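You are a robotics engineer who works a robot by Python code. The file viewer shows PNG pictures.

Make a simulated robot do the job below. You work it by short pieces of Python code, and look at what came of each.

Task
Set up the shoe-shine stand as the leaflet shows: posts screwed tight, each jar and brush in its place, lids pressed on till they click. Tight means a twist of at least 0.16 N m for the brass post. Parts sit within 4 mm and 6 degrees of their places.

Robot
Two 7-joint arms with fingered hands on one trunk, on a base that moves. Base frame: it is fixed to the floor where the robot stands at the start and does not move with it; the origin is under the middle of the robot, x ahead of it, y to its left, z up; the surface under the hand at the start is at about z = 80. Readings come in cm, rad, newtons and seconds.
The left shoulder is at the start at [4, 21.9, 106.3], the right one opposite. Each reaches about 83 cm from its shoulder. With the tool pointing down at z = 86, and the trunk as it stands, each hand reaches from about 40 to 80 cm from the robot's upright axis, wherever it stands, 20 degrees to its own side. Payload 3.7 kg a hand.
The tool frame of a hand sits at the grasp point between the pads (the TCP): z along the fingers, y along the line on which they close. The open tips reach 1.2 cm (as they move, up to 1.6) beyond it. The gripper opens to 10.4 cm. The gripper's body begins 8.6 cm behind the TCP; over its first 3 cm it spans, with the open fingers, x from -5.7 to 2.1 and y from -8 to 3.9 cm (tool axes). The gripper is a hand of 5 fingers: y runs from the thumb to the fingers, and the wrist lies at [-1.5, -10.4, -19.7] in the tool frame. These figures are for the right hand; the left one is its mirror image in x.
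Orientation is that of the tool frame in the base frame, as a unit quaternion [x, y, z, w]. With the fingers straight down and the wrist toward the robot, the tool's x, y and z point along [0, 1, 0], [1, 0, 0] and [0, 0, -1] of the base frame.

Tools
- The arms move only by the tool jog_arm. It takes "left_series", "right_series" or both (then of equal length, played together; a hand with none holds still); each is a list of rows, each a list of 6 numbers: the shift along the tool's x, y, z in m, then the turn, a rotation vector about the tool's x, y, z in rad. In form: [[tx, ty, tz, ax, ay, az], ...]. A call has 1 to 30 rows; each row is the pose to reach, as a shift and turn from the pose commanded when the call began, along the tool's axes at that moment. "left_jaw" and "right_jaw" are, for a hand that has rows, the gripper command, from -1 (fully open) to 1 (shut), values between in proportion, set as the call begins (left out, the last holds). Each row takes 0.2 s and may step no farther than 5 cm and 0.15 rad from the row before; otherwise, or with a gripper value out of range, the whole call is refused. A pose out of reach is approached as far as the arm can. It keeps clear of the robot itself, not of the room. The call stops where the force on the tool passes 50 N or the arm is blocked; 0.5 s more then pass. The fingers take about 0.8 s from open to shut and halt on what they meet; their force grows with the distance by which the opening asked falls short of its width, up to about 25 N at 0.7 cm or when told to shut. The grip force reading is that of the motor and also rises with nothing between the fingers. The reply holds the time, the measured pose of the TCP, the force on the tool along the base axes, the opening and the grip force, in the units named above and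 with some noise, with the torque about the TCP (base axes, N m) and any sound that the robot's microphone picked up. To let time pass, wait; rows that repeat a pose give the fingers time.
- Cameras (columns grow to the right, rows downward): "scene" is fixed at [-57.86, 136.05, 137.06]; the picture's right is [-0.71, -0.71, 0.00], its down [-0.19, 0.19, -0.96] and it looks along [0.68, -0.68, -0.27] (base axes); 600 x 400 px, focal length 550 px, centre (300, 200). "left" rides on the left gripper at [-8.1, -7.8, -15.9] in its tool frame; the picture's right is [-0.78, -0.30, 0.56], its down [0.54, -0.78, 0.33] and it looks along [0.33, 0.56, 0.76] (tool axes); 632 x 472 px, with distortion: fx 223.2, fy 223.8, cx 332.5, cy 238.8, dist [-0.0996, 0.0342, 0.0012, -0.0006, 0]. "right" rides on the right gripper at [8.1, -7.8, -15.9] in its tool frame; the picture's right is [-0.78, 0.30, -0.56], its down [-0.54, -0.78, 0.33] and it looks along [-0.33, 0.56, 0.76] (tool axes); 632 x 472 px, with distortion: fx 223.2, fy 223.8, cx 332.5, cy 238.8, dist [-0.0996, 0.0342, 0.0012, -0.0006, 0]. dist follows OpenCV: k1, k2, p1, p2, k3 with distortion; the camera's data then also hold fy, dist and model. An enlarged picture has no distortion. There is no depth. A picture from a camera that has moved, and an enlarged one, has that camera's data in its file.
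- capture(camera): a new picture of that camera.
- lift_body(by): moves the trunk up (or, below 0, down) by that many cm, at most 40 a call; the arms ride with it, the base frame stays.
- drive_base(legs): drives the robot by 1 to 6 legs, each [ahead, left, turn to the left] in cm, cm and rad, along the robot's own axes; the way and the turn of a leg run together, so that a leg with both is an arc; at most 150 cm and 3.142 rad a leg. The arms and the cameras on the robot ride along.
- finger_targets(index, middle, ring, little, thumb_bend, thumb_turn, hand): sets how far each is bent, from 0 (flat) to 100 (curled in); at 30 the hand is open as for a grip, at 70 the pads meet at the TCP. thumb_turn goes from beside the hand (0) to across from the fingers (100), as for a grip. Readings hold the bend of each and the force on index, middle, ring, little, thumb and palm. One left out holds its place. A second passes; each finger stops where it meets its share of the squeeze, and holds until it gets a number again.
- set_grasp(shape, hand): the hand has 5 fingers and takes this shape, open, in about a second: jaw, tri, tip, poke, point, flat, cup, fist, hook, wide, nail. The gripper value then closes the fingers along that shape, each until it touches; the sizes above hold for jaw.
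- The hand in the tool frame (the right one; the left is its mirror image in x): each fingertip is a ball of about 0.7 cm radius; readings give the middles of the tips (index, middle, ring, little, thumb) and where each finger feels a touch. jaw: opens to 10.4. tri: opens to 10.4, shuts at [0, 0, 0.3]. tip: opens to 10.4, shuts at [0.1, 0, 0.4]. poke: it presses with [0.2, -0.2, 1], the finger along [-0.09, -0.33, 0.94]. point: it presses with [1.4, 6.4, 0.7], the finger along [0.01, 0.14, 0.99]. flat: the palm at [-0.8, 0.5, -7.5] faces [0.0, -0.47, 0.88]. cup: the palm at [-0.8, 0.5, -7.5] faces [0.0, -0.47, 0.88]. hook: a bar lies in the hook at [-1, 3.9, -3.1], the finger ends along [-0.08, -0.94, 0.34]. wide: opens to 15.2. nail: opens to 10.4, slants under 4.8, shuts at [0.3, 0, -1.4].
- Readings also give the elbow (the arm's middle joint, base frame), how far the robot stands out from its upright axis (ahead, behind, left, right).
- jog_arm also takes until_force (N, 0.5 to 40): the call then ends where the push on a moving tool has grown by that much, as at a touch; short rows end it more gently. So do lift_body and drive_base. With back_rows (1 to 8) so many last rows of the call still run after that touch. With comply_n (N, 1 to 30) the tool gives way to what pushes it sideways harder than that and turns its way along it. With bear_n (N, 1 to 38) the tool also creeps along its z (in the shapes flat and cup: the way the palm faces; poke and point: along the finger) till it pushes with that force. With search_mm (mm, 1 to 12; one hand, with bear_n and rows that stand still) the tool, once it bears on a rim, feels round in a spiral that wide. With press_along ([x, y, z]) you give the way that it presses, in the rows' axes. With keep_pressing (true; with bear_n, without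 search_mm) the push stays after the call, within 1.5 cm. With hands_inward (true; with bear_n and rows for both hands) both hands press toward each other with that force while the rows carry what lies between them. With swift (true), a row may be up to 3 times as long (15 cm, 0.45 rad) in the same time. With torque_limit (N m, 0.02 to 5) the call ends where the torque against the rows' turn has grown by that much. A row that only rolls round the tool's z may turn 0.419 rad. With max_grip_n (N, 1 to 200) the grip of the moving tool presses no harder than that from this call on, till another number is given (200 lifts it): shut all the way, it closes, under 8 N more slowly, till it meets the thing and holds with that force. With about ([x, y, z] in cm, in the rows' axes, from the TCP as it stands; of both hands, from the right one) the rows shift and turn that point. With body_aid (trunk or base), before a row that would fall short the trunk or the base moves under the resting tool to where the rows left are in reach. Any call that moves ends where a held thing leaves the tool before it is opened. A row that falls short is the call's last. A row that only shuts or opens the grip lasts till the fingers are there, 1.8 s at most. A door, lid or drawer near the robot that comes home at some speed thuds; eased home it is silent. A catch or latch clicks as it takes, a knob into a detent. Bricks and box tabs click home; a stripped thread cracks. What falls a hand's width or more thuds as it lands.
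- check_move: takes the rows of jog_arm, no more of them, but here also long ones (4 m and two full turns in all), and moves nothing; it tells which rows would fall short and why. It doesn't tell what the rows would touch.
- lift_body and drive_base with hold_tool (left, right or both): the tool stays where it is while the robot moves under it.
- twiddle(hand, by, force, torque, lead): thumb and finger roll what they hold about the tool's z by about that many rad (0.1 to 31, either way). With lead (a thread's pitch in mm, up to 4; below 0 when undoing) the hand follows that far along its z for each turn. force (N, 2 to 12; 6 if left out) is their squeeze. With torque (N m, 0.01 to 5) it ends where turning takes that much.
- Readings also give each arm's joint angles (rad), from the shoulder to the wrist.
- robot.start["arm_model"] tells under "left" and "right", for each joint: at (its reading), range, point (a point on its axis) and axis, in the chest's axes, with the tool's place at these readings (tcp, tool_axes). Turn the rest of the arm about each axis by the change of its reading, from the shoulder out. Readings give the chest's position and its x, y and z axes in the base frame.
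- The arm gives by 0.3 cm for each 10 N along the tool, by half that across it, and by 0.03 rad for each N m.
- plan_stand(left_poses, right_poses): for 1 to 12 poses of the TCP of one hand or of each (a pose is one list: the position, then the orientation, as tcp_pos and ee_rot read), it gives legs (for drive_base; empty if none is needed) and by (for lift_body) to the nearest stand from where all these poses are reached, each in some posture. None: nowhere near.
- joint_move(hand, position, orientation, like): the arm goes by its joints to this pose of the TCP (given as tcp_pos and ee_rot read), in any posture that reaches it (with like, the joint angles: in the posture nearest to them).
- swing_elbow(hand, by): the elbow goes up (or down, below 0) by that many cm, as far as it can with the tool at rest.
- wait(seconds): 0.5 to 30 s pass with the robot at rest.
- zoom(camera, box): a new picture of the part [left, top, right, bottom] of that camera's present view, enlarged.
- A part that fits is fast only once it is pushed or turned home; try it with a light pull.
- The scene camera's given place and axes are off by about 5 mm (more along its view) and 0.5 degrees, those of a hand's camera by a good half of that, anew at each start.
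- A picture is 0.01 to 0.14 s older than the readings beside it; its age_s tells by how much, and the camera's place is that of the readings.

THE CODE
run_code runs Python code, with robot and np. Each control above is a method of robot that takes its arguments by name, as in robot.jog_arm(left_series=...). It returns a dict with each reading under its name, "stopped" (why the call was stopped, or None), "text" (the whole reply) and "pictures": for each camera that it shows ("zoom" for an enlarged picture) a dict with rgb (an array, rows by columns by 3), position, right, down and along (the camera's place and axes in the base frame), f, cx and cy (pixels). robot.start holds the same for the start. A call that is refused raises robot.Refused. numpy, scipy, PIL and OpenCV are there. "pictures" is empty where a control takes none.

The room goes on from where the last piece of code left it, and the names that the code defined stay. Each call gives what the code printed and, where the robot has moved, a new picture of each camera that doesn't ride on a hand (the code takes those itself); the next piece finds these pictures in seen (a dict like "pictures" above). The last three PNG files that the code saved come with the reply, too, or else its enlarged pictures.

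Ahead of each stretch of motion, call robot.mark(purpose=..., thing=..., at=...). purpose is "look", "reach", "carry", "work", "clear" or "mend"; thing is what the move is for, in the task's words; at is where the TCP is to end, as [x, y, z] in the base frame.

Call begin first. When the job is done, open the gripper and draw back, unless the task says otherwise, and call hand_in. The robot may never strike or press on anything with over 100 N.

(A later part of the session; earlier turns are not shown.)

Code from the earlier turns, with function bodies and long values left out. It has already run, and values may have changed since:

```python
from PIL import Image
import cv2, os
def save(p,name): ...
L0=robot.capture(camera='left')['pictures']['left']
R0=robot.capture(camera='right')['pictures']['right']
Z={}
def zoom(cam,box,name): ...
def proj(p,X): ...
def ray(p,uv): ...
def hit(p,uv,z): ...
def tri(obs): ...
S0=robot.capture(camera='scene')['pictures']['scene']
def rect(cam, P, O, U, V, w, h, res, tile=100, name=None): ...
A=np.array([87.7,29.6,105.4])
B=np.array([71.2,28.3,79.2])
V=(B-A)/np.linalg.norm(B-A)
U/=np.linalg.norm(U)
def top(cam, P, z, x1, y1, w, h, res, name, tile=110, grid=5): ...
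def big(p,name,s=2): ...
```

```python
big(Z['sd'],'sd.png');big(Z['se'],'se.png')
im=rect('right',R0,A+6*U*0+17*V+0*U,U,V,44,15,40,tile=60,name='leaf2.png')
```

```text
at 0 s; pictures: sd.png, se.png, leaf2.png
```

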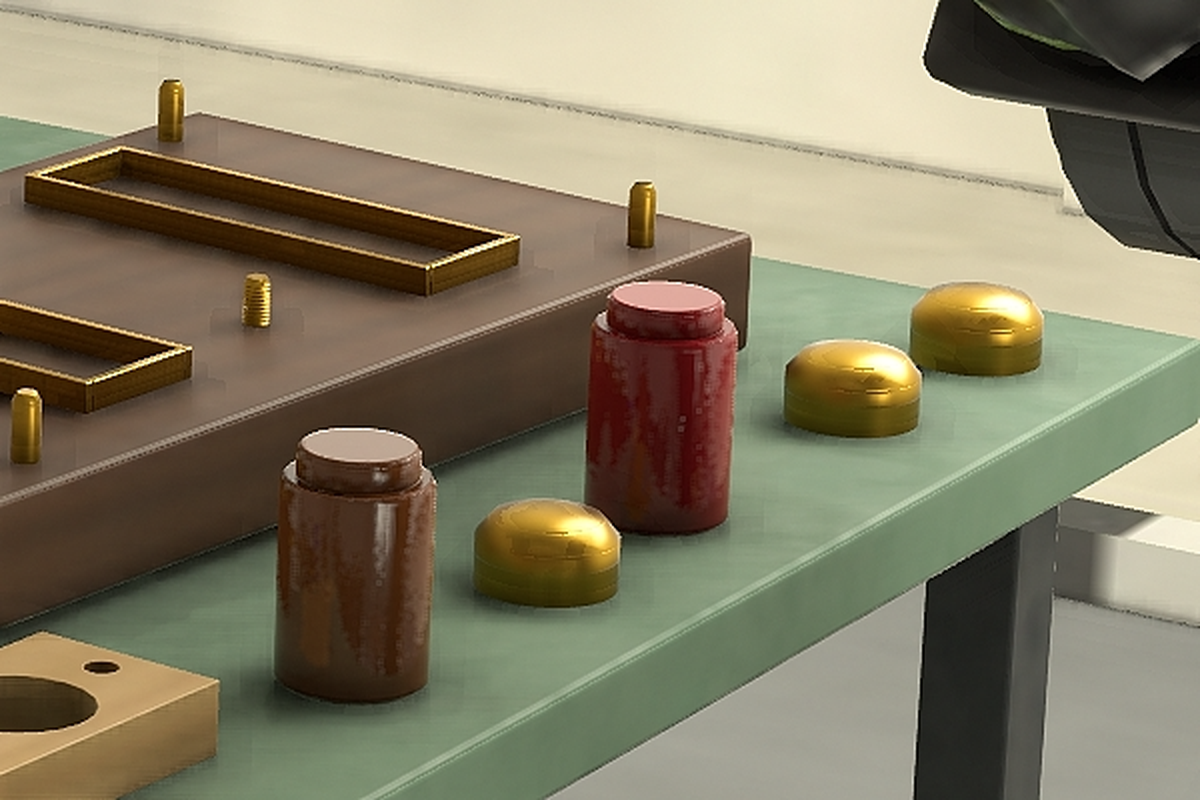

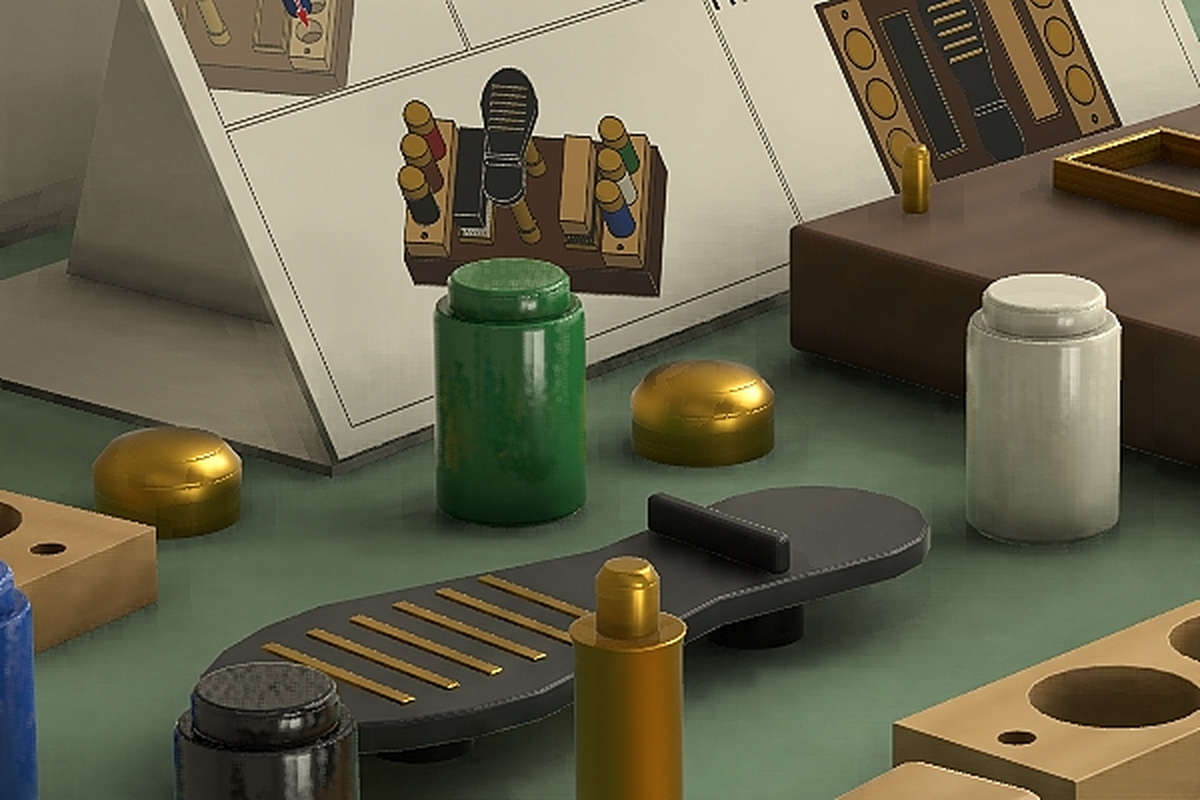

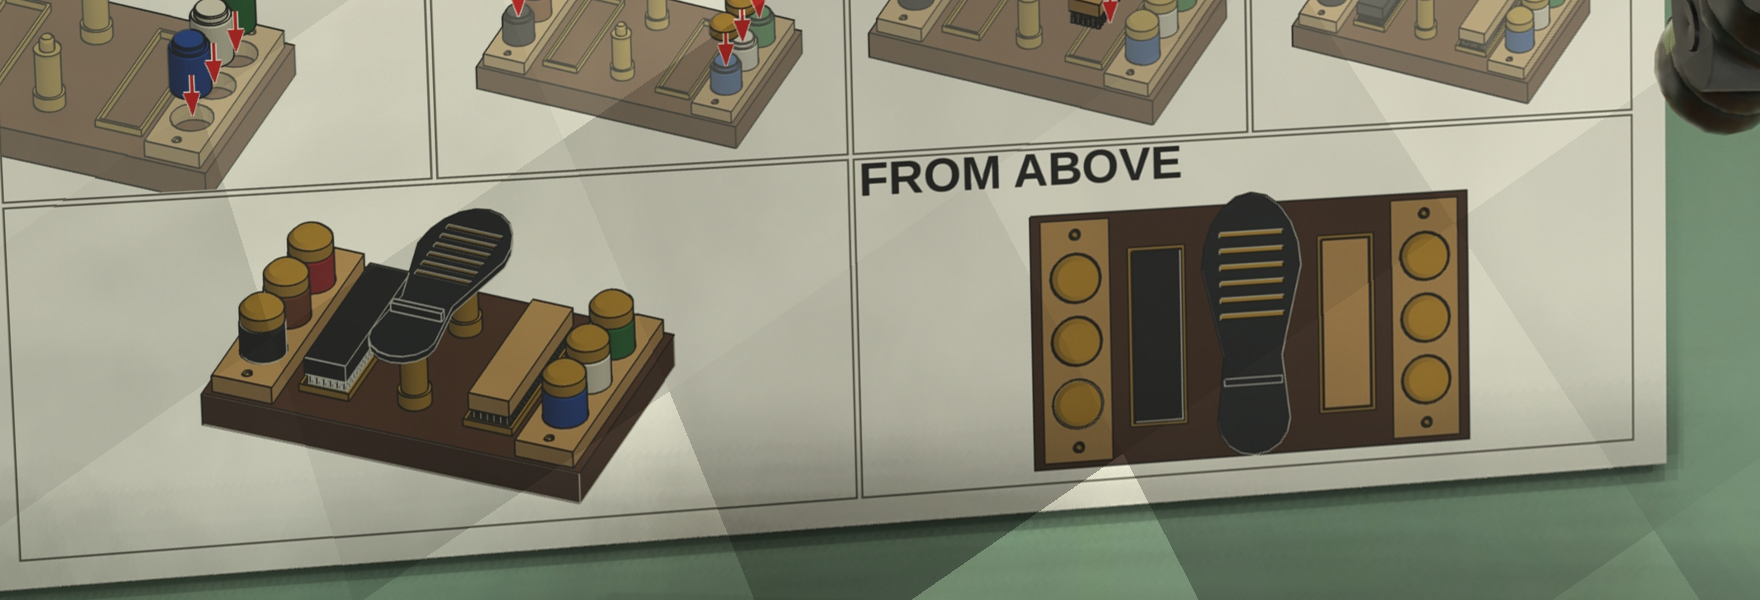

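```python
from scipy.spatial.transform import Rotation as Rot
from scipy.optimize import least_squares
np.set_printoptions(precision=4)
for i in range(3):
    p=robot.capture(camera='left'); q=p['pictures']['left']; print(q['position'],q['along'],q['right'],[k for k in p.keys()][:6])
np.set_printoptions(precision=2)
def camR(p):
    M=np.stack([p['right'],p['down'],p['along']],1); u,s,vt=np.linalg.svd(M); return u@vt
OBS=[]  # (cam, view id, pos, R, dir in camera, name, sigma rad)
def add_dir(cam,vid,p,d,name,sig=0.0012):
    R=camR(p); OBS.append((cam,vid,np.array(p['position'],float),R,R.T@(d/np.linalg.norm(d)),name,sig))
def addo(cam,vid,p,z,x1,y1,res,pts):
    for n,(u,v) in pts.items(): add_dir(cam,vid,p,np.array([x1-v/res,y1-u/res,z])-p['position'],n)
def addp(cam,vid,p,pts,s=1,sig=0.0005):
    for n,(u,v) in pts.items(): add_dir(cam,vid,p,ray(p,np.array([u/s,v/s])),n,sig)
addo('left','L0',L0,79.5,95,72,16,dict(pFL=(1055,355),pNL=(1064,683),sF=(1319,416),sN=(1324,619),pFR=(1592,342),green=(729,392),white=(897,596),brown=(1090,868),blue=(270,541),RBf=(435,127),RBn=(491,422),RAl=(623,868),RAr=(922,852),P1=(272,372),RAc=(941,804)))
addo('right','R0',R0,79.5,95,62,16,dict(pFL=(842,402),pNL=(850,727),sF=(1105,461),sN=(1110,662),pFR=(1372,392),pNR=(1379,716),green=(515,441),white=(679,643),brown=(869,913),red=(1181,869),RBf=(264,149),RAc=(768,814)))
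addp('scene','S',Z['sc'],dict(pFL=(199,265),pNL=(683,391),sF=(615,205),sN=(914,277),pFR=(828,82),white=(327,412),brown=(1016,444),RAr=(758,667),RAc=(700,631)),2)
addp('scene','S',Z['sd'],dict(pNR=(642,185),red=(666,297)),2)
addp('scene','S',Z['se'],dict(green=(508,277)),2)
addp('scene','S',Z['sa'],dict(blue=(779,394),RBf=(377,244),RBn=(884,370),P1=(639,218)),2)
addp('scene','S',Z['sb'],dict(RAl=(957,344)),2)
SAMEZ=[['pFL','pNL','pFR','pNR'],['sF','sN'],['green','white','brown','red','blue'],['RBf','RBn','RAl','RAr','RAc']]
CAL={c:np.zeros(6) for c in ['left','right','scene']}
VOFF={}
def ba(verbose=True,vs=(0.04,0.0012)):
    global CAL,PT,VOFF
    names=sorted({o[5] for o in OBS if sum(q[5]==o[5] for q in OBS)>1}); obs=[o for o in OBS if o[5] in names]
    views=sorted({o[1] for o in obs if o[0]!='scene'}); cams=['left','right','scene']
    X0=[]
    for n in names:
        A_=np.zeros((3,3));b=np.zeros(3)
        for o in obs:
            if o[5]==n: d=o[3]@o[4];M=np.eye(3)-np.outer(d,d);A_+=M;b+=M@o[2]
        X0.append(np.linalg.solve(A_+1e-6*np.eye(3),b))
    ci=np.array([cams.index(o[0]) for o in obs]); vi=np.array([views.index(o[1]) if o[0]!='scene' else len(views) for o in obs]); ni=np.array([names.index(o[5]) for o in obs])
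    P=np.array([o[2] for o in obs]);R=np.array([o[3] for o in obs]);D=np.array([o[4] for o in obs]);S=np.array([o[6] for o in obs])
    sg=np.array([[.25,.25,.25,.004,.004,.004]]*2+[[.4,.4,.8,.007,.007,.007]])
    nv=len(views)
    def f(x,raw=False):
        c=x[:18].reshape(3,6); v=np.vstack([x[18:18+6*nv].reshape(nv,6),np.zeros(6)]); X=x[18+6*nv:].reshape(-1,3)
        o=c[ci]+v[vi]
        d=np.einsum('nji,nj->ni',R,X[ni]-P)-o[:,:3]; d=Rot.from_rotvec(-o[:,3:]).apply(d); L=np.linalg.norm(d,axis=1,keepdims=True); e=d/L-D
        if raw: return np.linalg.norm(e,axis=1)*L[:,0]
        r=[(e/S[:,None]).ravel(),(c/sg).ravel(),(v[:-1]/np.array([vs[0]]*3+[vs[1]]*3)).ravel()]
        for g in SAMEZ:
            zz=np.array([X[names.index(n),2] for n in g if n in names]); r.append((zz-zz.mean())/0.01)
        return np.concatenate(r)
    s=least_squares(f,np.r_[np.zeros(18+6*nv),np.ravel(X0)],loss='soft_l1',f_scale=2,x_scale='jac')
    CAL={c:s.x[6*i:6*i+6] for i,c in enumerate(cams)}; PT={n:s.x[18+6*nv:].reshape(-1,3)[i] for i,n in enumerate(names)}
    VOFF={v:s.x[18+6*i:24+6*i] for i,v in enumerate(views)}
    e=f(s.x,True); sd=np.sqrt(np.diag(np.linalg.inv(s.jac.T@s.jac)))
    if verbose:
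        for c in cams: print(c,CAL[c][:3],np.degrees(CAL[c][3:]))
        for i,n in enumerate(names): print(n,PT[n],sd[18+6*nv+3*i:21+6*nv+3*i],' '.join('%s:%.2f'%(o[1],ee) for o,ee in zip(obs,e) if o[5]==n))
def cor(cam,p,vid=None):
    c=CAL[cam]+(VOFF.get(vid,0) if vid else 0); R=camR(p); q=dict(p); q['position']=p['position']+R@c[:3]; R2=R@Rot.from_rotvec(c[3:]).as_matrix()
    q['right'],q['down'],q['along']=R2.T; return q
ba()
```

```text
[ 33.63  24.06 127.86] [ 0.5548  0.3344 -0.7618] [-0.2948 -0.7772 -0.5559] ['stopped', 'text', 'taken', 'pictures']
[ 33.63  24.06 127.86] [ 0.5548  0.3344 -0.7618] [-0.2948 -0.7772 -0.5559] ['stopped', 'text', 'taken', 'pictures']
[ 33.63  24.06 127.86] [ 0.5548  0.3344 -0.7618] [-0.2948 -0.7772 -0.5559] ['stopped', 'text', 'taken', 'pictures']
left [0.25 0.11 0.26] [-0.07  0.01  0.15]
right [ 0.17 -0.19 -0.28] [-0.1  -0.16 -0.12]
scene [ 0.09  0.   -0.1 ] [0.35 0.39 0.02]
P1 [64.38 49.04 88.38] [0.27 0.27 0.28] L0:0.00 S:0.00
RAc [44.16 13.68 81.81] [0.24 0.23 0.3 ] L0:0.20 R0:0.13 S:0.04
RAl [40.26 32.59 81.81] [0.22 0.22 0.3 ] L0:0.01 S:0.02
RAr [41.18 14.95 81.81] [0.23 0.22 0.3 ] L0:0.01 S:0.04
RBf [83.91 43.62 81.81] [0.35 0.28 0.3 ] L0:0.04 R0:0.07 S:0.04
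RBn [66.55 40.3  81.81] [0.28 0.25 0.3 ] L0:0.02 S:0.03
blue [57.07 50.56 86.24] [0.25 0.27 0.28] L0:0.01 S:0.04
brown [39.54  6.92 86.24] [0.23 0.23 0.28] L0:0.04 R0:0.04 S:0.08
green [64.93 26.06 86.24] [0.27 0.23 0.28] L0:0.00 R0:0.03 S:0.05
pFL [67.23  8.53 85.77] [0.28 0.24 0.3 ] L0:0.02 R0:0.01 S:0.00
pFR [ 67.82 -20.29  85.77] [0.31 0.35 0.3 ] L0:0.02 R0:0.02 S:0.02
pNL [49.57  8.08 85.77] [0.23 0.23 0.3 ] L0:0.02 R0:0.03 S:0.05
pNR [ 50.21 -20.73  85.77] [0.26 0.34 0.3 ] R0:0.02 S:0.06
red [41.92 -9.86 86.24] [0.24 0.28 0.28] R0:0.03 S:0.09
sF [64.19 -5.89 85.33] [0.28 0.28 0.31] L0:0.04 R0:0.02 S:0.03
sN [53.16 -6.18 85.33] [0.25 0.27 0.31] L0:0.04 R0:0.02 S:0.05
white [54.06 17.18 86.24] [0.24 0.22 0.28] L0:0.03 R0:0.03 S:0.02
at 0 s; pictures: none, as the robot has not moved
```

```python
def sc(n): return cor('scene',Z[n])
def zat(p,uv,xy,s=2,off=0):
    # height at which the ray passes the vertical line at xy (off: toward the camera)
    d=ray(p,np.array(uv)/s); h=d[:2]/np.linalg.norm(d[:2]); t=((np.array(xy[:2])-p['position'][:2])@h-off)/np.linalg.norm(d[:2]); return p['position'][2]+t*d[2]
def wid(p,u0,u1,v,xy,s=2):
    d0=ray(p,np.array([u0,v])/s);d1=ray(p,np.array([u1,v])/s); a=np.arctan2(d0[1],d0[0])-np.arctan2(d1[1],d1[0]); return abs(a)*np.linalg.norm(np.array(xy[:2])-p['position'][:2])
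p=sc('sc'); w=wid(p,250,404,560,PT['white']);print('jar dia',w,'neck',wid(p,265,391,420,PT['white']),'bottom',zat(p,(327,660),PT['white'],off=w/2),'shoulder',zat(p,(327,460),PT['white'],off=w/2))
print('pin d',wid(p,668,699,430,PT['pNL']),'base top',zat(p,(683,464),PT['pNL'],off=.4),'stud d',wid(p,899,929,300,PT['sN']),zat(p,(914,327),PT['sN'],off=.4))
p=sc('sa'); w=wid(p,592,696,400,PT['P1']); w2=wid(p,587,706,540,PT['P1']); w3=wid(p,609,670,255,PT['P1'])
print('post',w,w2,w3,'bottom',zat(p,(646,577),PT['P1'],off=w2/2),'shoulder',zat(p,(641,297),PT['P1'],off=w/2),'collar top',zat(p,(646,517),PT['P1'],off=w2/2))
print('blue',wid(p,696,872,560,PT['blue']),zat(p,(786,680),PT['blue'],off=1.95))
X=hit(p,np.array([991,347])/2,81.81);print('rack corner',X,zat(p,(992,421),X))
print('hole d',wid(p,396,557,268,hit(p,np.array([476,268])/2,81.81)),wid(p,360,395,244,PT['RBf']))
```

```text
jar dia 4.03618510923473 neck 3.282958185417842 bottom 80.09028253602736 shoulder 85.54478058780492
pin d 0.8220618476305451 base top 83.87121549208602 stud d 0.8483317445224466 83.9163021594184
post 2.4461892371397713 2.815167080197004 1.426162899923728 bottom 79.84550334896079 shoulder 86.81242205595036 collar top 81.3640370007119
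blue 4.0067206880839485 79.9717030368433
rack corner [66.01 37.27 81.81] 79.8208931998191
hole d 4.14646271202791 0.9080337817814316
at 0 s; pictures: none, as the robot has not moved
```

```python
def oray(cam,p,u,v,y1,x1=95,z=79.5,res=16):
    d=np.array([x1-v/res,y1-u/res,z])-p['position']; R=camR(p); q=cor(cam,p); return q['position'],camR(q)@R.T@(d/np.linalg.norm(d))
def sray(n,u,v): p=sc(n); return p['position'],ray(p,np.array([u,v])/2)
def tri2(rs):
    A_=np.zeros((3,3));b=np.zeros(3)
    for o,d in rs: M=np.eye(3)-np.outer(d,d);A_+=M;b+=M@o
    X=np.linalg.solve(A_,b); return X,np.array([np.linalg.norm(np.cross(X-o,d)) for o,d in rs])
def hz(r,z): return r[0]+r[1]*(z-r[0][2])/r[1][2]
Lr=lambda u,v:oray('left',L0,u,v,72); Rr=lambda u,v:oray('right',R0,u,v,62)
print('P2',hz(sray('sb',568,171),88.38),hz(Lr(393,817),88.38),tri2([sray('sb',568,171),Lr(393,817)]))
print('black',hz(sray('sb',205,292),86.24))
print('frame L',tri2([Lr(1128,393),Rr(921,433),sray('sc',336,279)]),tri2([Lr(1219,662),Rr(1011,699),sray('sc',849,347)]),tri2([Lr(1134,663),Rr(927,700),sray('sc',746,382)]),tri2([Lr(1213,391),Rr(1006,431),sray('sc',444,247)]))
print('frame R',tri2([Rr(1202,427),sray('sc',682,177)]),tri2([Rr(1286,426),sray('sc',778,146)]),tri2([Rr(1291,693),sray('sc',1176,237)]),tri2([Rr(1207,694),sray('sc',1083,267)]))
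print('foot stripes',tri2([Lr(465,592),sray('sb',208,252)]),tri2([Lr(465,681),sray('sb',351,305)]),tri2([Lr(582,593),sray('sb',424,182)]))
print('heel bar',tri2([Lr(675,592),sray('sb',594,101)]),tri2([Lr(675,676),sray('sb',724,141)]))
print('tan',tri2([Lr(284,1006),sray('sb',610,603)]),tri2([Lr(524,968),sray('sb',982,400)]),tri2([Lr(520,903),sray('sb',858,368)]),tri2([Lr(277,942),sray('sb',468,568)]))
for n,rs in dict(l1=[Lr(592,188),sray('sa',710,228)],l2=[Lr(620,364),Rr(457,377),sray('sa',1004,303)],l3=[Lr(852,460),Rr(684,471),sray('se',703,413)],l4=[Rr(1043,873),sray('sd',547,553)],l5=[Rr(1346,830),sray('sd',853,388)],l6=[Rr(1472,817),sray('sd',976,329)]).items():
    X,e=tri2(rs);print(n,X,e)
p=sc('se');X=tri2([Lr(852,460),Rr(684,471),sray('se',703,413)])[0];print('lid d',wid(p,631,775,420,X),zat(p,(703,466),X,off=2),zat(p,(703,361),X,off=-1),zat(p,(703,432),X,off=2))
for z in (83.3,83.5,83.7): print('blackbrush',[hz(sray('sa',*uv),z) for uv in [(78,277),(186,241),(558,350),(450,386)]])
print('bb bottom',[hz(sray('sa',*uv),79.9) for uv in [(84,415),(455,531),(565,490)]])
print('tan bottom',[hz(sray('sb',*uv),79.9) for uv in [(467,732),(606,773),(983,558)]])
print('foot bosses',hz(sray('sb',697,255),79.9),hz(sray('sb',366,369),79.9))
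```

```text
P2 [41.9  43.32 88.38] [41.91 42.98 88.38] (array([42.  , 43.11, 88.26]), array([0.09, 0.09]))
black [46.19 50.16 86.24]
frame L (array([65.93,  4.23, 84.77]), array([0.06, 0.05, 0.03])) (array([51.12, -0.79, 84.8 ]), array([0.04, 0.02, 0.02])) (array([51.03,  3.87, 84.82]), array([0.03, 0.05, 0.06])) (array([66.06, -0.5 , 84.74]), array([0.04, 0.03, 0.02]))
frame R (array([ 66.31, -11.43,  84.68]), array([0.02, 0.02])) (array([ 66.36, -16.07,  84.77]), array([0., 0.])) (array([ 51.48, -16.39,  84.76]), array([0.01, 0.01])) (array([ 51.39, -11.72,  84.8 ]), array([0.03, 0.03]))
foot stripes (array([56.32, 41.69, 82.29]), array([0.01, 0.01])) (array([51.12, 41.7 , 82.33]), array([0.01, 0.01])) (array([56.23, 34.85, 82.34]), array([0., 0.]))
heel bar (array([55.9 , 29.35, 83.15]), array([0.04, 0.04])) (array([51.11, 29.39, 83.27]), array([0.11, 0.11]))
tan (array([32.14, 51.43, 83.64]), array([0.08, 0.08])) (array([34.38, 37.92, 83.58]), array([0.05, 0.05])) (array([38.04, 38.16, 83.4 ]), array([0.01, 0.01])) (array([35.81, 51.96, 83.45]), array([0.05, 0.05]))
l1 [81.43 34.59 80.75] [0. 0.]
l2 [70.85 32.92 80.75] [0.02 0.01 0.02]
l3 [65.06 18.96 80.75] [0.07 0.07 0.  ]
l4 [40.53 -3.01 80.76] [0.01 0.01]
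l5 [ 43.18 -21.59  80.78] [0.02 0.02]
l6 [ 43.97 -29.33  80.78] [0.04 0.04]
lid d 3.9192927624578675 79.91335680281576 81.91656900753227 80.8785614096368
blackbrush [array([83.3 , 52.92, 83.3 ]), array([83.86, 49.39, 83.3 ]), array([70.04, 47.6 , 83.3 ]), array([69.73, 50.99, 83.3 ])]
blackbrush [array([82.77, 53.23, 83.5 ]), array([83.33, 49.71, 83.5 ]), array([69.57, 47.93, 83.5 ]), array([69.25, 51.31, 83.5 ])]
blackbrush [array([82.25, 53.54, 83.7 ]), array([82.8 , 50.03, 83.7 ]), array([69.09, 48.26, 83.7 ]), array([68.78, 51.63, 83.7 ])]
bb bottom [array([82.57, 53.45, 79.9 ]), array([69.  , 51.55, 79.9 ]), array([69.44, 48.01, 79.9 ])]
tan bottom [array([35.59, 52.18, 79.9 ]), array([32.1 , 51.52, 79.9 ]), array([34.3 , 37.99, 79.9 ])]
foot bosses [52.49 29.13 79.9 ] [52.51 40.07 79.9 ]
at 0 s; pictures: none, as the robot has not moved
```

```python
AM=robot.start['arm_model']
def fk(h,q,full=False):
    m=AM[h]; R=np.eye(3); t=np.zeros(3); pts=[];axs=[]
    for i in range(7):
        p=np.array(m['point'][i]);a=np.array(m['axis'][i]);a=a/np.linalg.norm(a)
        pts.append(R@p+t);axs.append(R@a)
        th=q[i]-m['at'][i]; K=np.array([[0,-a[2],a[1]],[a[2],0,-a[0]],[-a[1],a[0],0]]); Ri=np.eye(3)+np.sin(th)*K+(1-np.cos(th))*K@K
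        t=t+R@(p-Ri@p); R=R@Ri
    P=R@np.array(m['tcp'])+t; Rt=R@np.array(m['tool_axes']).T
    return (P,Rt,np.array(pts),np.array(axs)) if full else (P,Rt)
def Ryaw(psi,tilt=None):
    a=np.radians(psi); y=np.array([np.cos(a),np.sin(a),0]); z=np.array([0,0,-1.]); return np.stack([np.cross(y,z),y,z],1)
def ik(h,P,R,q0,it=60):
    rg=np.array(AM[h]['range']); q=np.array(q0,float); mid=rg.mean(1); half=(rg[:,1]-rg[:,0])/2
    for k in range(it):
        p,r,pts,axs=fk(h,q,True); e=np.r_[(P-p)/30,Rot.from_matrix(R@r.T).as_rotvec()]
        J=np.vstack([np.cross(axs,p-pts).T/30,axs.T]); Ji=J.T@np.linalg.inv(J@J.T+1e-3*np.eye(6))
        g=-((q-mid)/half)**5*0.3*(k<it-10)
        dq=Ji@e+(np.eye(7)-np.linalg.pinv(J)@J)@g; dq*=min(1,0.3/max(np.abs(dq).max(),1e-9)); q=np.clip(q+dq,rg[:,0],rg[:,1])
    p,r,pts,axs=fk(h,q,True); err=np.linalg.norm(np.r_[(P-p),30*Rot.from_matrix(R@r.T).as_rotvec()])
    return q,err,np.minimum(q-rg[:,0],rg[:,1]-q).min(),pts[3]
LP=dict(P1=([64.4,49,85.5],-30),sF=([64.2,-5.9,90],-50),P2=([41.9,43.2,85.5],-20),sN=([53.2,-6.2,90],-50),RA=([40.7,23.8,81],3),RAt=([58.4,8.3,85],-88.6),RB=([75.2,42,81],-79),RBt=([59,-20.5,85],-88.6),black=([46.2,50.2,84.5],-30),blackt=([53,8.2,89],-88),green=([65,26,84.5],-60),greent=([64.3,-20.4,89],-88),l1=([81.4,34.6,81],-30),bb=([76.1,50.6,82.5],-81),bbt=([58.5,1.7,86.5],-88.6),tan=([35.1,44.9,82.5],9.7),tant=([58.9,-13.9,86.5],-88.6),foot=([53.6,34.6,82],0),foott=([58.7,-6,93],-88.6))
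RP=dict(red=([41.9,-9.9,84.5],45),redt=([63.7,8.4,89],91),brown=([39.5,6.9,84.5],60),l4=([40.5,-3,81],50),l6=([44,-29.3,81],30),l6t=([53.7,-20.6,90],91),l4t=([64.3,-20.4,90],91))
for ch in ([10,0,106.3],[14,0,106.3],[14,4,112]):
    print(ch)
    for h,D in (('left',LP),('right',RP)):
        q=AM[h]['at'] if h=='left' else [1.0,1.2,-0.5,1.6,-1.5,1.2,-1]
        for n,(P,psi) in D.items():
            q2,e,mg,el=ik(h,np.array(P)-ch,Ryaw(psi),q); print('  ',h,n,q2,'err %.1f marg %.2f'%(e,mg),el+ch)
            if e<0.3:q=q2
im=zoom('scene',[250,200,600,400],'under')
```

```text
[10, 0, 106.3]
   left P1 [-1.09  2.04  0.72  1.1   2.48 -0.84 -0.93] err 0.0 marg 0.06 [ 28.22  49.53 112.18]
   left sF [-1.15  2.57  1.2   1.54  1.67 -0.7   0.41] err 17.4 marg 0.00 [ 39.36  37.48 117.02]
   left P2 [-0.5   0.96  0.9   2.16  1.41 -1.47 -0.22] err 0.0 marg 0.36 [ 6.89 48.74 91.06]
   left sN [-1.15  2.57  1.27  1.94  1.36 -0.81  0.86] err 11.3 marg 0.00 [ 39.33  37.44 117.15]
   left RA [ 0.41  1.34 -0.7   2.51  0.61 -1.47  1.31] err 9.4 marg 0.00 [18.65 52.36 99.2 ]
   left RAt [ 1.22  0.63 -1.11  1.57  1.7  -1.32 -0.7 ] err 0.0 marg 0.69 [39.32 38.91 98.15]
   left RB [ 1.49  0.48 -0.98  0.03  1.61 -1.66 -1.83] err 6.9 marg 0.00 [ 42.73  34.98 105.18]
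   left RBt [ 1.4  -0.17 -1.31  0.93  1.57 -1.13 -0.53] err 0.0 marg 0.23 [ 44.42  14.51 101.61]
   left black [ 1.28  1.79 -1.41  1.74  2.04 -0.91 -0.75] err 0.0 marg 0.77 [  9.04  53.14 108.2 ]
   left blackt [ 1.33  0.75 -1.18  1.83  1.77 -1.26 -0.51] err 0.0 marg 0.69 [ 37.86  42.   101.41]
   left green [ 1.18  0.9  -1.02  1.4   1.68 -1.24 -0.67] err 0.0 marg 0.77 [33.8  45.5  99.36]
   left greent [ 1.53 -0.37 -1.18  0.4   1.66 -1.24 -0.84] err 0.0 marg 0.03 [ 42.71   8.48 106.  ]
   left l1 [ 1.46  0.32 -0.92  0.03  1.48 -1.08 -0.98] err 1.7 marg 0.00 [ 44.39  30.29 104.16]
   left bb [ 1.55  0.58 -1.02  0.03  1.59 -1.76 -1.93] err 11.9 marg 0.00 [ 41.27  37.85 106.89]
   left bbt [ 1.31  0.48 -1.19  1.53  1.67 -1.26 -0.58] err 0.0 marg 0.74 [42.1  34.73 99.75]
   left tan [ 0.94  2.23 -1.44  2.41  1.03 -0.48  0.77] err 0.0 marg 0.10 [ -0.48  48.02 117.18]
   left tant [ 1.38  0.04 -1.26  1.19  1.57 -1.19 -0.48] err 0.0 marg 0.45 [ 45.17  21.28 100.99]
   left foot [ 0.99  1.44 -1.12  2.14  0.98 -1.02  0.83] err 0.0 marg 0.38 [ 19.26  53.   103.94]
   left foott [ 1.48  0.26 -1.22  1.38  1.7  -1.29 -0.47] err 0.0 marg 0.66 [ 44.9   28.22 104.26]
   right red [ 1.44  0.99 -1.53  2.51 -2.14  1.13 -2.29] err 1.1 marg 0.00 [ 32.65 -47.55 103.89]
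   right redt [ 1.54  0.11 -1.42  1.01 -1.24  1.19  2.39] err 0.0 marg 0.51 [ 45.59 -23.48 105.76]
   right brown [ 0.36 -0.25 -0.69  2.29 -2.86  2.01  3.  ] err 3.0 marg 0.00 [ 25.94 -12.91  78.4 ]
   right l4 [ 0.21 -0.02 -0.47  2.47 -2.8   2.01  3.  ] err 0.6 marg 0.00 [ 22.18 -20.48  75.7 ]
   right l6 [ 1.44  1.64 -1.68  2.38 -1.92  0.78  3.  ] err 13.7 marg 0.00 [ 13.47 -53.83 106.13]
   right l6t [ 1.61  1.03 -1.52  1.73 -1.02  1.25  2.19] err 0.0 marg 0.75 [ 31.78 -48.27 107.21]
   right l4t [ 1.63  0.73 -1.56  1.18 -0.96  1.37  1.96] err 0.0 marg 0.64 [ 38.79 -41.69 107.78]
[14, 0, 106.3]
   left P1 [-0.9   1.91  0.58  1.3   2.37 -0.81 -0.86] err 0.0 marg 0.26 [ 27.95  51.32 112.38]
   left sF [-1.15  2.57  1.22  1.69  1.54 -0.73  0.57] err 14.4 marg 0.00 [ 43.35  37.47 117.06]
   left P2 [-0.59  0.85  1.05  2.24  1.45 -1.54 -0.27] err 0.0 marg 0.27 [ 7.84 46.78 89.5 ]
   left sN [-1.15  2.57  1.3   2.07  1.27 -0.86  1.01] err 10.3 marg 0.00 [ 43.32  37.43 117.2 ]
   left RA [-0.51  1.36  0.13  2.51  0.52 -1.46  1.29] err 17.6 marg 0.00 [16.42 52.85 99.85]
   left RAt [-1.15  2.49  0.94  1.76  2.41 -0.68 -0.95] err 0.3 marg 0.00 [ 42.27  39.69 116.04]
   left RB [-1.15  2.49  0.87  0.33  2.86 -1.54 -1.84] err 25.9 marg 0.00 [ 42.18  39.9  115.88]
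   left RBt [ 1.37 -0.1  -1.33  1.17  1.49 -1.12 -0.35] err 0.0 marg 0.30 [ 48.68  16.65 100.64]
   left black [ 1.4   1.92 -1.53  1.83  2.04 -0.94 -0.78] err 0.0 marg 0.65 [  9.13  52.3  107.98]
   left blackt [ 1.34  0.82 -1.2   2.    1.76 -1.22 -0.41] err 0.0 marg 0.52 [ 40.4   43.7  101.82]
   left green [ 1.13  1.02 -1.03  1.6   1.7  -1.19 -0.59] err 0.0 marg 0.82 [34.71 47.89 99.73]
   left greent [ 1.48 -0.2  -1.28  0.85  1.63 -1.18 -0.56] err 0.0 marg 0.20 [ 48.51  13.67 104.31]
   left l1 [ 1.27  0.61 -0.95  0.68  1.44 -1.1  -0.62] err 0.0 marg 0.65 [43.87 38.69 99.53]
   left bb [ 1.42  0.72 -0.79  0.33  1.44 -1.81 -1.81] err 9.3 marg 0.20 [ 42.52  41.67 104.  ]
   left bbt [ 1.29  0.54 -1.2   1.71  1.64 -1.24 -0.46] err 0.0 marg 0.77 [45.05 36.64 99.35]
   left tan [ 0.9   2.38 -1.53  2.46  1.02 -0.34  0.71] err 0.0 marg 0.05 [  1.06  45.19 119.82]
   left tant [ 1.37  0.1  -1.29  1.4   1.52 -1.17 -0.32] err 0.0 marg 0.50 [ 49.05  23.15 100.5 ]
   left foot [ 0.94  1.57 -1.12  2.27  0.96 -0.97  0.9 ] err 0.0 marg 0.24 [ 19.9   53.49 106.  ]
   left foott [ 1.47  0.32 -1.23  1.57  1.68 -1.26 -0.33] err 0.0 marg 0.73 [ 48.44  30.09 104.15]
   right red [ 1.39  1.03 -1.51  2.51 -2.2   1.21 -2.19] err 8.1 marg 0.00 [ 35.67 -48.18 103.22]
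   right redt [ 1.54  0.2  -1.44  1.26 -1.3   1.13  2.55] err 0.0 marg 0.45 [ 49.32 -26.38 105.59]
   right brown [ 0.29 -0.25 -0.8   2.4  -2.86  2.01  3.  ] err 6.8 marg 0.00 [ 27.9  -12.69  77.67]
   right l4 [ 0.11 -0.02 -0.55  2.51 -2.86  2.01  3.  ] err 2.2 marg 0.00 [ 23.21 -20.33  75.05]
   right l6 [ 2.05  1.84 -2.24  2.49 -1.94  0.92  3.  ] err 10.7 marg 0.00 [ 12.14 -53.   101.92]
   right l6t [ 1.6   1.13 -1.5   1.9  -1.04  1.23  2.26] err 0.0 marg 0.61 [ 33.11 -49.92 106.94]
   right l4t [ 1.63  0.85 -1.55  1.41 -0.98  1.31  2.06] err 0.0 marg 0.70 [ 40.17 -44.63 107.68]
[14, 4, 112]
   left P1 [-1.01  1.95  0.54  1.42  2.38 -0.59 -0.83] err 0.0 marg 0.14 [ 29.39  54.92 117.37]
   left sF [-0.9   2.57  0.48  1.84  2.86  0.16 -0.27] err 31.5 marg 0.00 [ 40.11  42.27 127.67]
   left P2 [ 0.08  2.22 -0.96  2.34  1.77  0.1  -0.13] err 0.0 marg 0.18 [ 17.53  51.94 130.13]
   left sN [-0.7   2.57  0.53  2.21  2.86  0.44 -0.44] err 27.9 marg 0.00 [ 36.55  42.18 131.88]
   left RA [-1.15  2.02  0.61  2.51  2.86  1.7  -1.27] err 39.4 marg 0.00 [ 31.99  53.87 116.66]
   left RAt [-1.15  2.57  0.86  1.73  2.45 -0.5  -0.98] err 6.8 marg 0.00 [ 43.42  41.77 122.12]
   left RB [ 1.35  0.45 -0.72  0.06  1.42 -1.58 -1.85] err 2.6 marg 0.03 [ 46.61  38.43 107.3 ]
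   left RBt [-1.15  2.57  1.13  1.61  1.82 -0.41 -0.03] err 39.7 marg 0.00 [ 43.39  41.53 122.58]
   left black [ 1.14  1.88 -1.53  1.95  2.02 -0.64 -0.75] err 0.0 marg 0.57 [ 10.77  56.58 115.43]
   left blackt [ 1.2   0.7  -1.23  1.97  1.57 -1.15 -0.36] err 0.0 marg 0.54 [ 41.82  44.85 103.61]
   left green [ 1.01  0.93 -1.03  1.62  1.57 -1.09 -0.53] err 0.0 marg 0.90 [ 35.6   50.26 102.32]
   left greent [ 1.41 -0.37 -1.3   0.58  1.6  -1.1  -0.69] err 0.0 marg 0.03 [ 46.38  12.41 107.91]
   left l1 [ 1.17  0.56 -0.97  0.73  1.4  -0.98 -0.56] err 0.0 marg 0.69 [ 43.79  41.29 102.25]
   left bb [ 1.42  0.55 -0.82  0.03  1.45 -1.69 -1.96] err 7.5 marg 0.00 [ 45.48  41.23 109.32]
   left bbt [ 1.18  0.43 -1.22  1.65  1.5  -1.17 -0.46] err 0.0 marg 0.83 [ 45.45  37.36 101.4 ]
   left tan [ 0.74  2.17 -1.65  2.51  0.06 -0.46  1.61] err 1.0 marg 0.00 [  6.79  53.08 124.02]
   left tant [ 1.27 -0.02 -1.34  1.26  1.44 -1.08 -0.37] err 0.0 marg 0.38 [ 48.3   23.28 103.32]
   left foot [ 0.77  1.41 -1.13  2.28  0.68 -1.01  1.09] err 0.0 marg 0.23 [ 23.25  56.81 107.8 ]
   left foott [ 1.37  0.22 -1.28  1.51  1.56 -1.19 -0.33] err 0.0 marg 0.62 [ 48.71  30.86 106.44]
   right red [ 0.98  1.22 -1.38  2.51 -2.4   1.05 -2.42] err 6.4 marg 0.00 [ 28.63 -47.15 105.19]
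   right redt [ 1.36  0.3  -1.34  1.34 -1.44  1.15  2.5 ] err 0.0 marg 0.50 [ 48.11 -25.58 105.92]
   right brown [ 0.13 -0.03 -0.73  2.45 -2.86  1.92  3.  ] err 0.9 marg 0.00 [ 23.42 -15.79  80.83]
   right l4 [-0.14  0.09 -0.36  2.51 -2.81  1.8   2.82] err 2.1 marg 0.00 [ 15.38 -20.22  80.42]
   right l6 [ 1.97  1.91 -2.36  2.34 -1.95  0.73  3.  ] err 4.1 marg 0.00 [ 10.02 -48.45 107.11]
   right l6t [ 1.34  1.21 -1.37  1.86 -1.11  1.22  2.1 ] err 0.0 marg 0.66 [ 30.75 -46.98 109.43]
   right l4t [ 1.47  0.91 -1.48  1.37 -1.03  1.31  1.92] err 0.0 marg 0.70 [ 38.79 -41.87 110.02]
at 0 s; pictures: under.png
```

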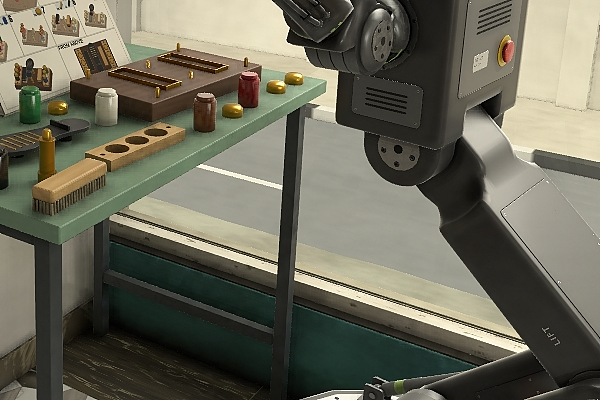

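```python
p=sc('under')
print('teal bottom',hit(p,np.array([[110,319],[200,355],[268,384.]]),0))
print('back leg foot',hit(p,np.array([101,336.]),0))
print('table corners',hit(p,np.array([[327,78],[55,227.]]),79.9))
for uv in [(305,104),(286,108),(285,395),(40,240),(60,245)]:
    d=ray(p,np.array(uv,float)); print(uv,[p['position']+d*(x-p['position'][0])/d[0] for x in (33,36,43,46)])
p2=zoom('scene',[300,100,600,300],'win')
im=top('left',cor('left',L0),22,60,70,110,70,9,'floor.png',tile=200,grid=10)
im=zoom('right',[300,100,632,472],'rwin')
```

```text
teal bottom [[ 98.71 -32.31   0.  ]
 [ 70.48 -35.91   0.  ]
 [ 51.03 -37.72   0.  ]]
back leg foot [ 94.6  -24.45   0.  ]
table corners [[ 40.82 -37.36  79.9 ]
 [ 29.25  53.7   79.9 ]]
(305, 104) [array([ 33.  , -16.09,  80.8 ]), array([ 36.  , -21.1 ,  78.95]), array([ 43.  , -32.81,  74.62]), array([ 46.  , -37.83,  72.76])]
(286, 108) [array([33.  , -9.46, 81.55]), array([ 36.  , -14.26,  79.72]), array([ 43.  , -25.45,  75.45]), array([ 46.  , -30.25,  73.62])]
(285, 395) [array([ 33.  , -15.78,  16.72]), array([ 36.  , -20.79,  12.75]), array([ 43.  , -32.47,   3.49]), array([ 46.  , -37.48,  -0.47])]
(40, 240) [array([33.  , 53.12, 76.42]), array([36.  , 50.39, 74.42]), array([43.  , 44.01, 69.75]), array([46.  , 41.27, 67.75])]
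(60, 245) [array([33.  , 49.18, 74.24]), array([36.  , 46.31, 72.17]), array([43.  , 39.63, 67.33]), array([46.  , 36.77, 65.26])]
at 0 s; pictures: win.png, floor.png, rwin.png
```

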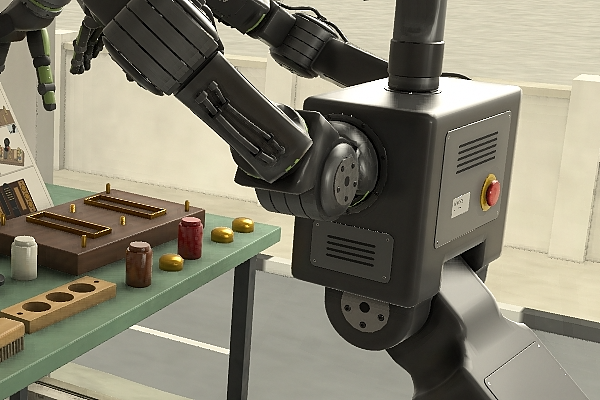

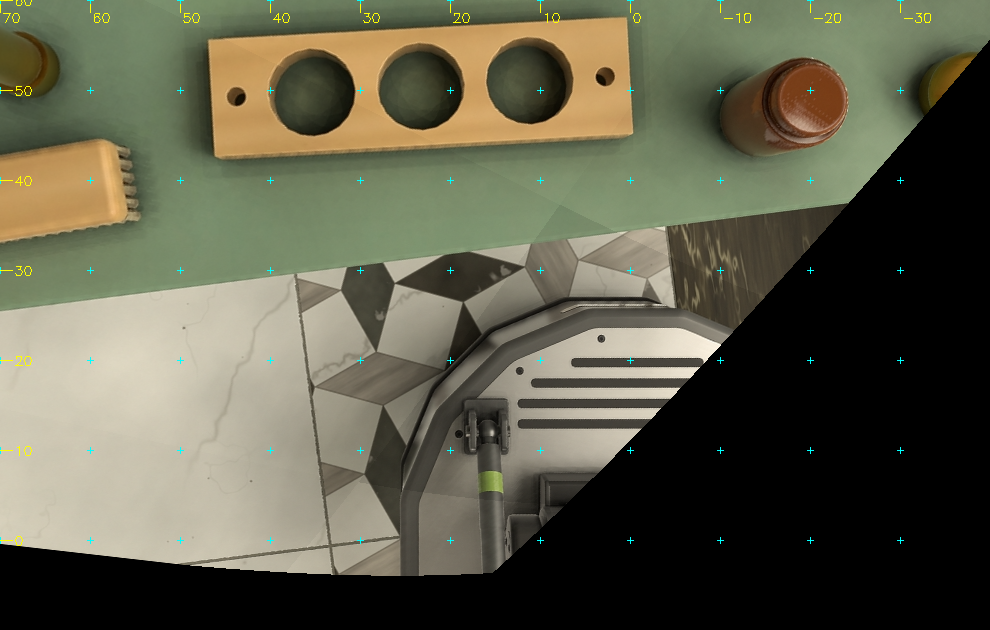

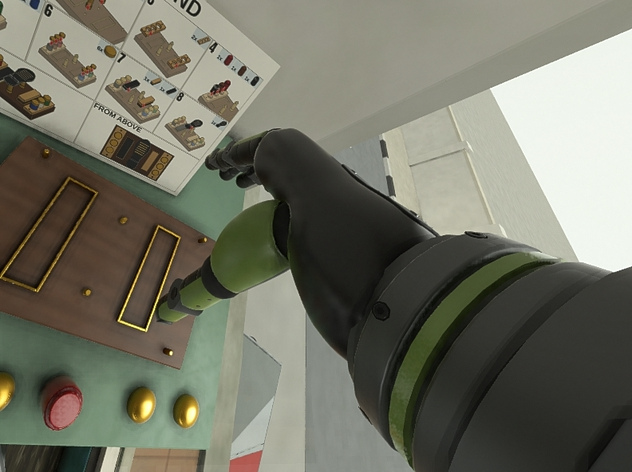

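```python
CH=np.array(robot.start['chest position'])
for u in (319,322,328):
    d=ray(cor('scene',S0),np.array([u,60.])); o=S0['position']; t=(90.3+0.1135*(54-o[1])-o[0])/(d[0]+0.1135*d[1]); print('jamb',u,o+t*d)
p=sc('win')
for uv in [(303,98),(292,265),(436,122),(420,300)]:
    d=ray(p,np.array(uv,float)); print(uv,[p['position']+d*(y-p['position'][1])/d[1] for y in (12,15)])
def camof(h,P,R):
    s=1 if h=='right' else -1
    return P+R@np.array([8.1*s,-7.8,-15.9]),R@np.array([-.33*s,.56,.76])
for q in ([2.25,0.05,-1.0,1.2,-2.05,1.85,-2.27],[2.25,0.1,-0.6,1.2,-2.4,1.85,-2.27],[2.2,0.1,-0.5,1.3,-2.5,1.9,-2.5],[2.3,0.15,-0.6,1.1,-2.4,1.9,-2.5]):
    P,R,pts,ax=fk('right',q,True); print(q,'tcp',P+CH,'z',R[:,2],'y',R[:,1],'elbow',pts[3]+CH,'wrist',pts[5]+CH,'cam',camof('right',P+CH,R))
q,e,mg,el=ik('left',np.array([61,48.5,97])-CH,Ryaw(-10),[1.2,1.1,-1.0,1.2,1.7,-1.2,-.5]); print(q,e,mg,el+CH)
for s in np.linspace(0,1,9):
    P,R,pts,ax=fk('left',np.array(AM['left']['at'])*(1-s)+q*s,True); print(P+CH,R[:,2],pts[3]+CH)
def quat(R): return Rot.from_matrix(R).as_quat()
r=robot.plan_stand(left_poses=[list(map(float,list(P)+list(quat(Ryaw(psi))))) for P,psi in [([64.4,49,85.5],-10),([64.2,-5.9,89.5],-35),([64.2,-5.9,89.5],-70),([41.9,43.2,85.5],-20),([53.2,-6.2,90],-50),([40.7,23.8,81],3),([58.4,8.3,85],-88.6)]]);print(r['text'])
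```

```text
jamb 319 [100.43 -35.27 133.09]
jamb 322 [100.67 -37.35 133.07]
jamb 328 [101.15 -41.62 133.01]
(303, 98) [array([ 10.96,  12.  , 113.12]), array([  9.3,  15. , 113.7])]
(292, 265) [array([10.74, 12.  , 91.04]), array([ 9.08, 15.  , 92.15])]
(436, 122) [array([ -6.17,  12.  , 112.45]), array([ -7.42,  15.  , 113.05])]
(420, 300) [array([-6.56, 12.  , 90.73]), array([-7.8 , 15.  , 91.85])]
[2.25, 0.05, -1.0, 1.2, -2.05, 1.85, -2.27] tcp [ 46.03   3.11 132.17] z [ 0.36  0.02 -0.93] y [0.92 0.14 0.35] elbow [ 28.02 -21.78 127.21] wrist [ 29.54  -0.11 146.94] cam (array([ 32.07,   9.82, 143.98]), array([ 0.83, -0.24, -0.5 ]))
[2.25, 0.1, -0.6, 1.2, -2.4, 1.85, -2.27] tcp [ 44.35  -3.79 145.15] z [ 0.58  0.31 -0.75] y [ 0.8  -0.09  0.59] elbow [ 27.59 -23.91 127.59] wrist [ 24.6  -10.27 153.41] cam (array([ 27.9 ,  -0.25, 154.96]), array([ 0.93, -0.13, -0.34]))
[2.2, 0.1, -0.5, 1.3, -2.5, 1.9, -2.5] tcp [ 43.4   -6.06 145.14] z [ 0.64  0.2  -0.74] y [0.75 0.04 0.66] elbow [ 28.55 -24.08 126.46] wrist [ 23.14 -11.89 152.61] cam (array([ 26.  ,  -1.62, 152.68]), array([ 0.96, -0.15, -0.23]))
[2.3, 0.15, -0.6, 1.1, -2.4, 1.9, -2.5] tcp [ 44.78  -9.32 145.63] z [ 0.56  0.16 -0.81] y [ 0.82 -0.03  0.56] elbow [ 26.4  -25.49 128.65] wrist [ 25.2  -13.73 155.51] cam (array([ 28.87,  -3.71, 155.36]), array([ 0.91, -0.22, -0.35]))
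[ 1.55  0.96 -1.09  0.91  1.44 -1.31 -0.27] 3.697587626071369e-14 0.7004230518088042 [ 23.7   46.94 107.01]
[ 41.24  32.05 112.26] [ 0.  0. -1.] [  6.39  48.07 124.45]
[ 41.84  40.96 113.46] [ 0.1  -0.08 -0.99] [  3.67  50.6  120.27]
[ 42.03  48.46 111.81] [ 0.16 -0.16 -0.98] [  2.72  52.42 115.52]
[ 42.96  53.59 107.99] [ 0.18 -0.22 -0.96] [  3.62  53.46 110.87]
[ 45.19  55.95 103.25] [ 0.17 -0.27 -0.95] [  6.21  53.69 106.96]
[48.66 55.75 98.92] [ 0.13 -0.29 -0.95] [ 10.1   53.12 104.35]
[52.86 53.75 96.05] [ 0.07 -0.26 -0.96] [ 14.74  51.76 103.43]
[57.14 50.98 95.29] [ 0.02 -0.16 -0.99] [ 19.49  49.67 104.34]
[61.  48.5 97. ] [ 0. -0. -1.] [ 23.7   46.94 107.01]
legs: [[0.0, 0.0, -0.524]]
by: 10.0
at 0 s; pictures: scene
```

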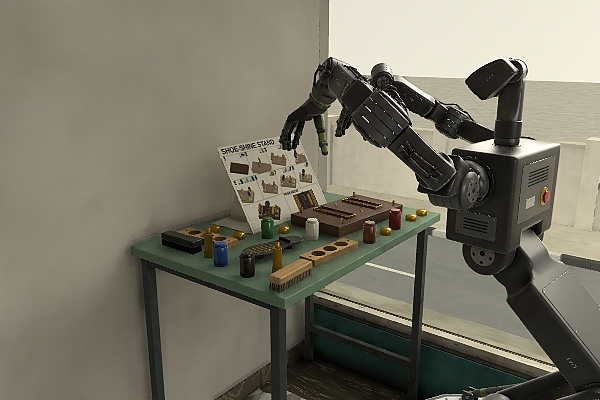

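```python
def ps(poses):
    r=robot.plan_stand(left_poses=[list(map(float,list(P)+list(quat(Ryaw(psi))))) for P,psi in poses]); return r['text'].replace('\n',' ')
for P,psi in [([64.4,49,85.5],-10),([64.4,49,95],-10),([64.2,-5.9,89.5],-35),([64.2,-5.9,89.5],-70),([41.9,43.2,85.5],-20),([53.2,-6.2,90],-50),([40.7,23.8,81],3),([58.4,8.3,85],-88.6),([44,-29.3,81],-70),([43.2,-21.6,81],-70),([40.5,-3,81],-60),([39.5,6.9,84.5],-60),([41.9,-9.9,84.5],-70),([35.1,44.9,82.5],9.7)]:
    print(P,psi,ps([(P,psi)]))
ST=robot.start
def cur(h='left'): return np.array(ST[h+'_tcp_pos']),Rot.from_quat(ST[h+'_ee_rot']).as_matrix()
def row(P0,R0,P,R): return [float(v) for v in np.r_[R0.T@(np.asarray(P)-P0)/100,Rot.from_matrix(R0.T@R).as_rotvec()]]
P0,R0m=cur()
print(robot.check_move(left_series=[row(P0,R0m,P,Ryaw(psi)) for P,psi in [([64.4,49,97],-10),([64.4,49,85.5],-10),([64.4,49,97],-10),([64.2,10,97],-35),([64.2,-5.9,89.5],-35),([64.2,-5.9,89.5],-70)]])['text'])
```

```text
[64.4, 49, 85.5] -10 legs: [[7.5, 7.5, 0.0]] by: 0.0
[64.4, 49, 95] -10 legs: [[7.5, 7.5, 0.0]] by: 0.0
[64.2, -5.9, 89.5] -35 legs: [[7.5, -7.5, 0.0]] by: 0.0
[64.2, -5.9, 89.5] -70 legs: [[15.0, 0.0, 0.0]] by: 0.0
[41.9, 43.2, 85.5] -20 legs: [] by: 0.0
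[53.2, -6.2, 90] -50 legs: [] by: 0.0
[40.7, 23.8, 81] 3 legs: [] by: 0.0
[58.4, 8.3, 85] -88.6 legs: [[7.5, 0.0, 0.0]] by: 0.0
[44, -29.3, 81] -70 legs: [[7.5, -7.5, 0.0]] by: 0.0
[43.2, -21.6, 81] -70 legs: [[0.0, -7.5, 0.0]] by: 0.0
[40.5, -3, 81] -60 legs: [] by: 0.0
[39.5, 6.9, 84.5] -60 legs: [] by: 0.0
[41.9, -9.9, 84.5] -70 legs: [] by: 0.0
[35.1, 44.9, 82.5] 9.7 legs: [] by: 0.0
left hand would fall short: row 2, 4, 5, 6 (row 2: joint 1, 5 at its end (1 is at the shoulder); short by 2.7 cm and 0.0 rad; another posture of the arm reaches the last pose; with body_aid the robot looks for a place from which the rows are in reach)
left fingertips at the last pose, as now bent (base frame): [[65.3, -11.8, 89.4], [67.0, -11.3, 89.3], [68.6, -10.8, 89.7], [69.9, -10.0, 91.6], [61.9, -0.6, 89.5]]
at 0 s; pictures: scene
```

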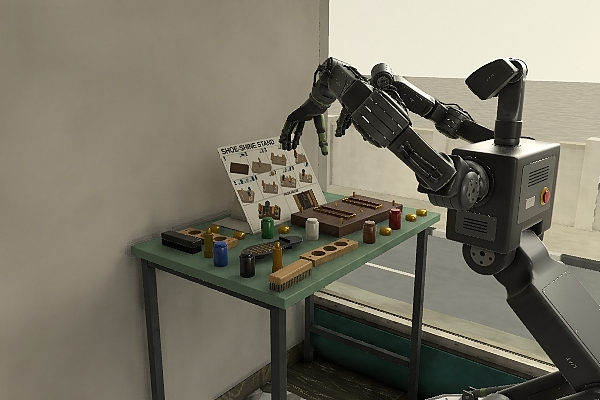

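```python
P,R,pts,ax=fk('left',np.zeros(7),True); print(P,R,pts,ax,sep='\n')
ZP,ZR,Zp,Za=P,R,pts,ax
SH=Zp[1];EL=Zp[3];WR=Zp[5]; WT=ZR.T@(WR-ZP); print(WT)
q4s=np.linspace(0.0,2.513,300); W4=Rot.from_rotvec(q4s[:,None]*Za[3]).apply(WR-EL)+EL-SH; D4=np.linalg.norm(W4,axis=1); print(D4[::20],D4[-1],q4s[D4.argmax()])
```

```text
[  0.43  20.4  -82.96]
[[-0.   0.8 -0.6]
 [ 1.   0.   0. ]
 [ 0.  -0.6 -0.8]]
[[  3.85  14.92   0.08]
 [  3.85  21.78   0.09]
 [  3.86  21.8   -9.42]
 [  5.89  21.82 -31.63]
 [  3.9   21.84 -41.01]
 [  3.92  21.87 -60.92]
 [  3.94  21.88 -66.41]]
[[ 0. -1. -0.]
 [ 1.  0.  0.]
 [-0. -0.  1.]
 [ 0. -1. -0.]
 [-0. -0.  1.]
 [ 0. -1. -0.]
 [-0. -0.  1.]]
[  1.5  -10.44 -19.72]
[61.01 61.13 60.82 60.08 58.92 57.34 55.36 52.99 50.24 47.15 43.72 39.98 35.97 31.7  27.21] 22.782560284222015 0.13447491638795986
at 0 s; pictures: none, as the robot has not moved
```

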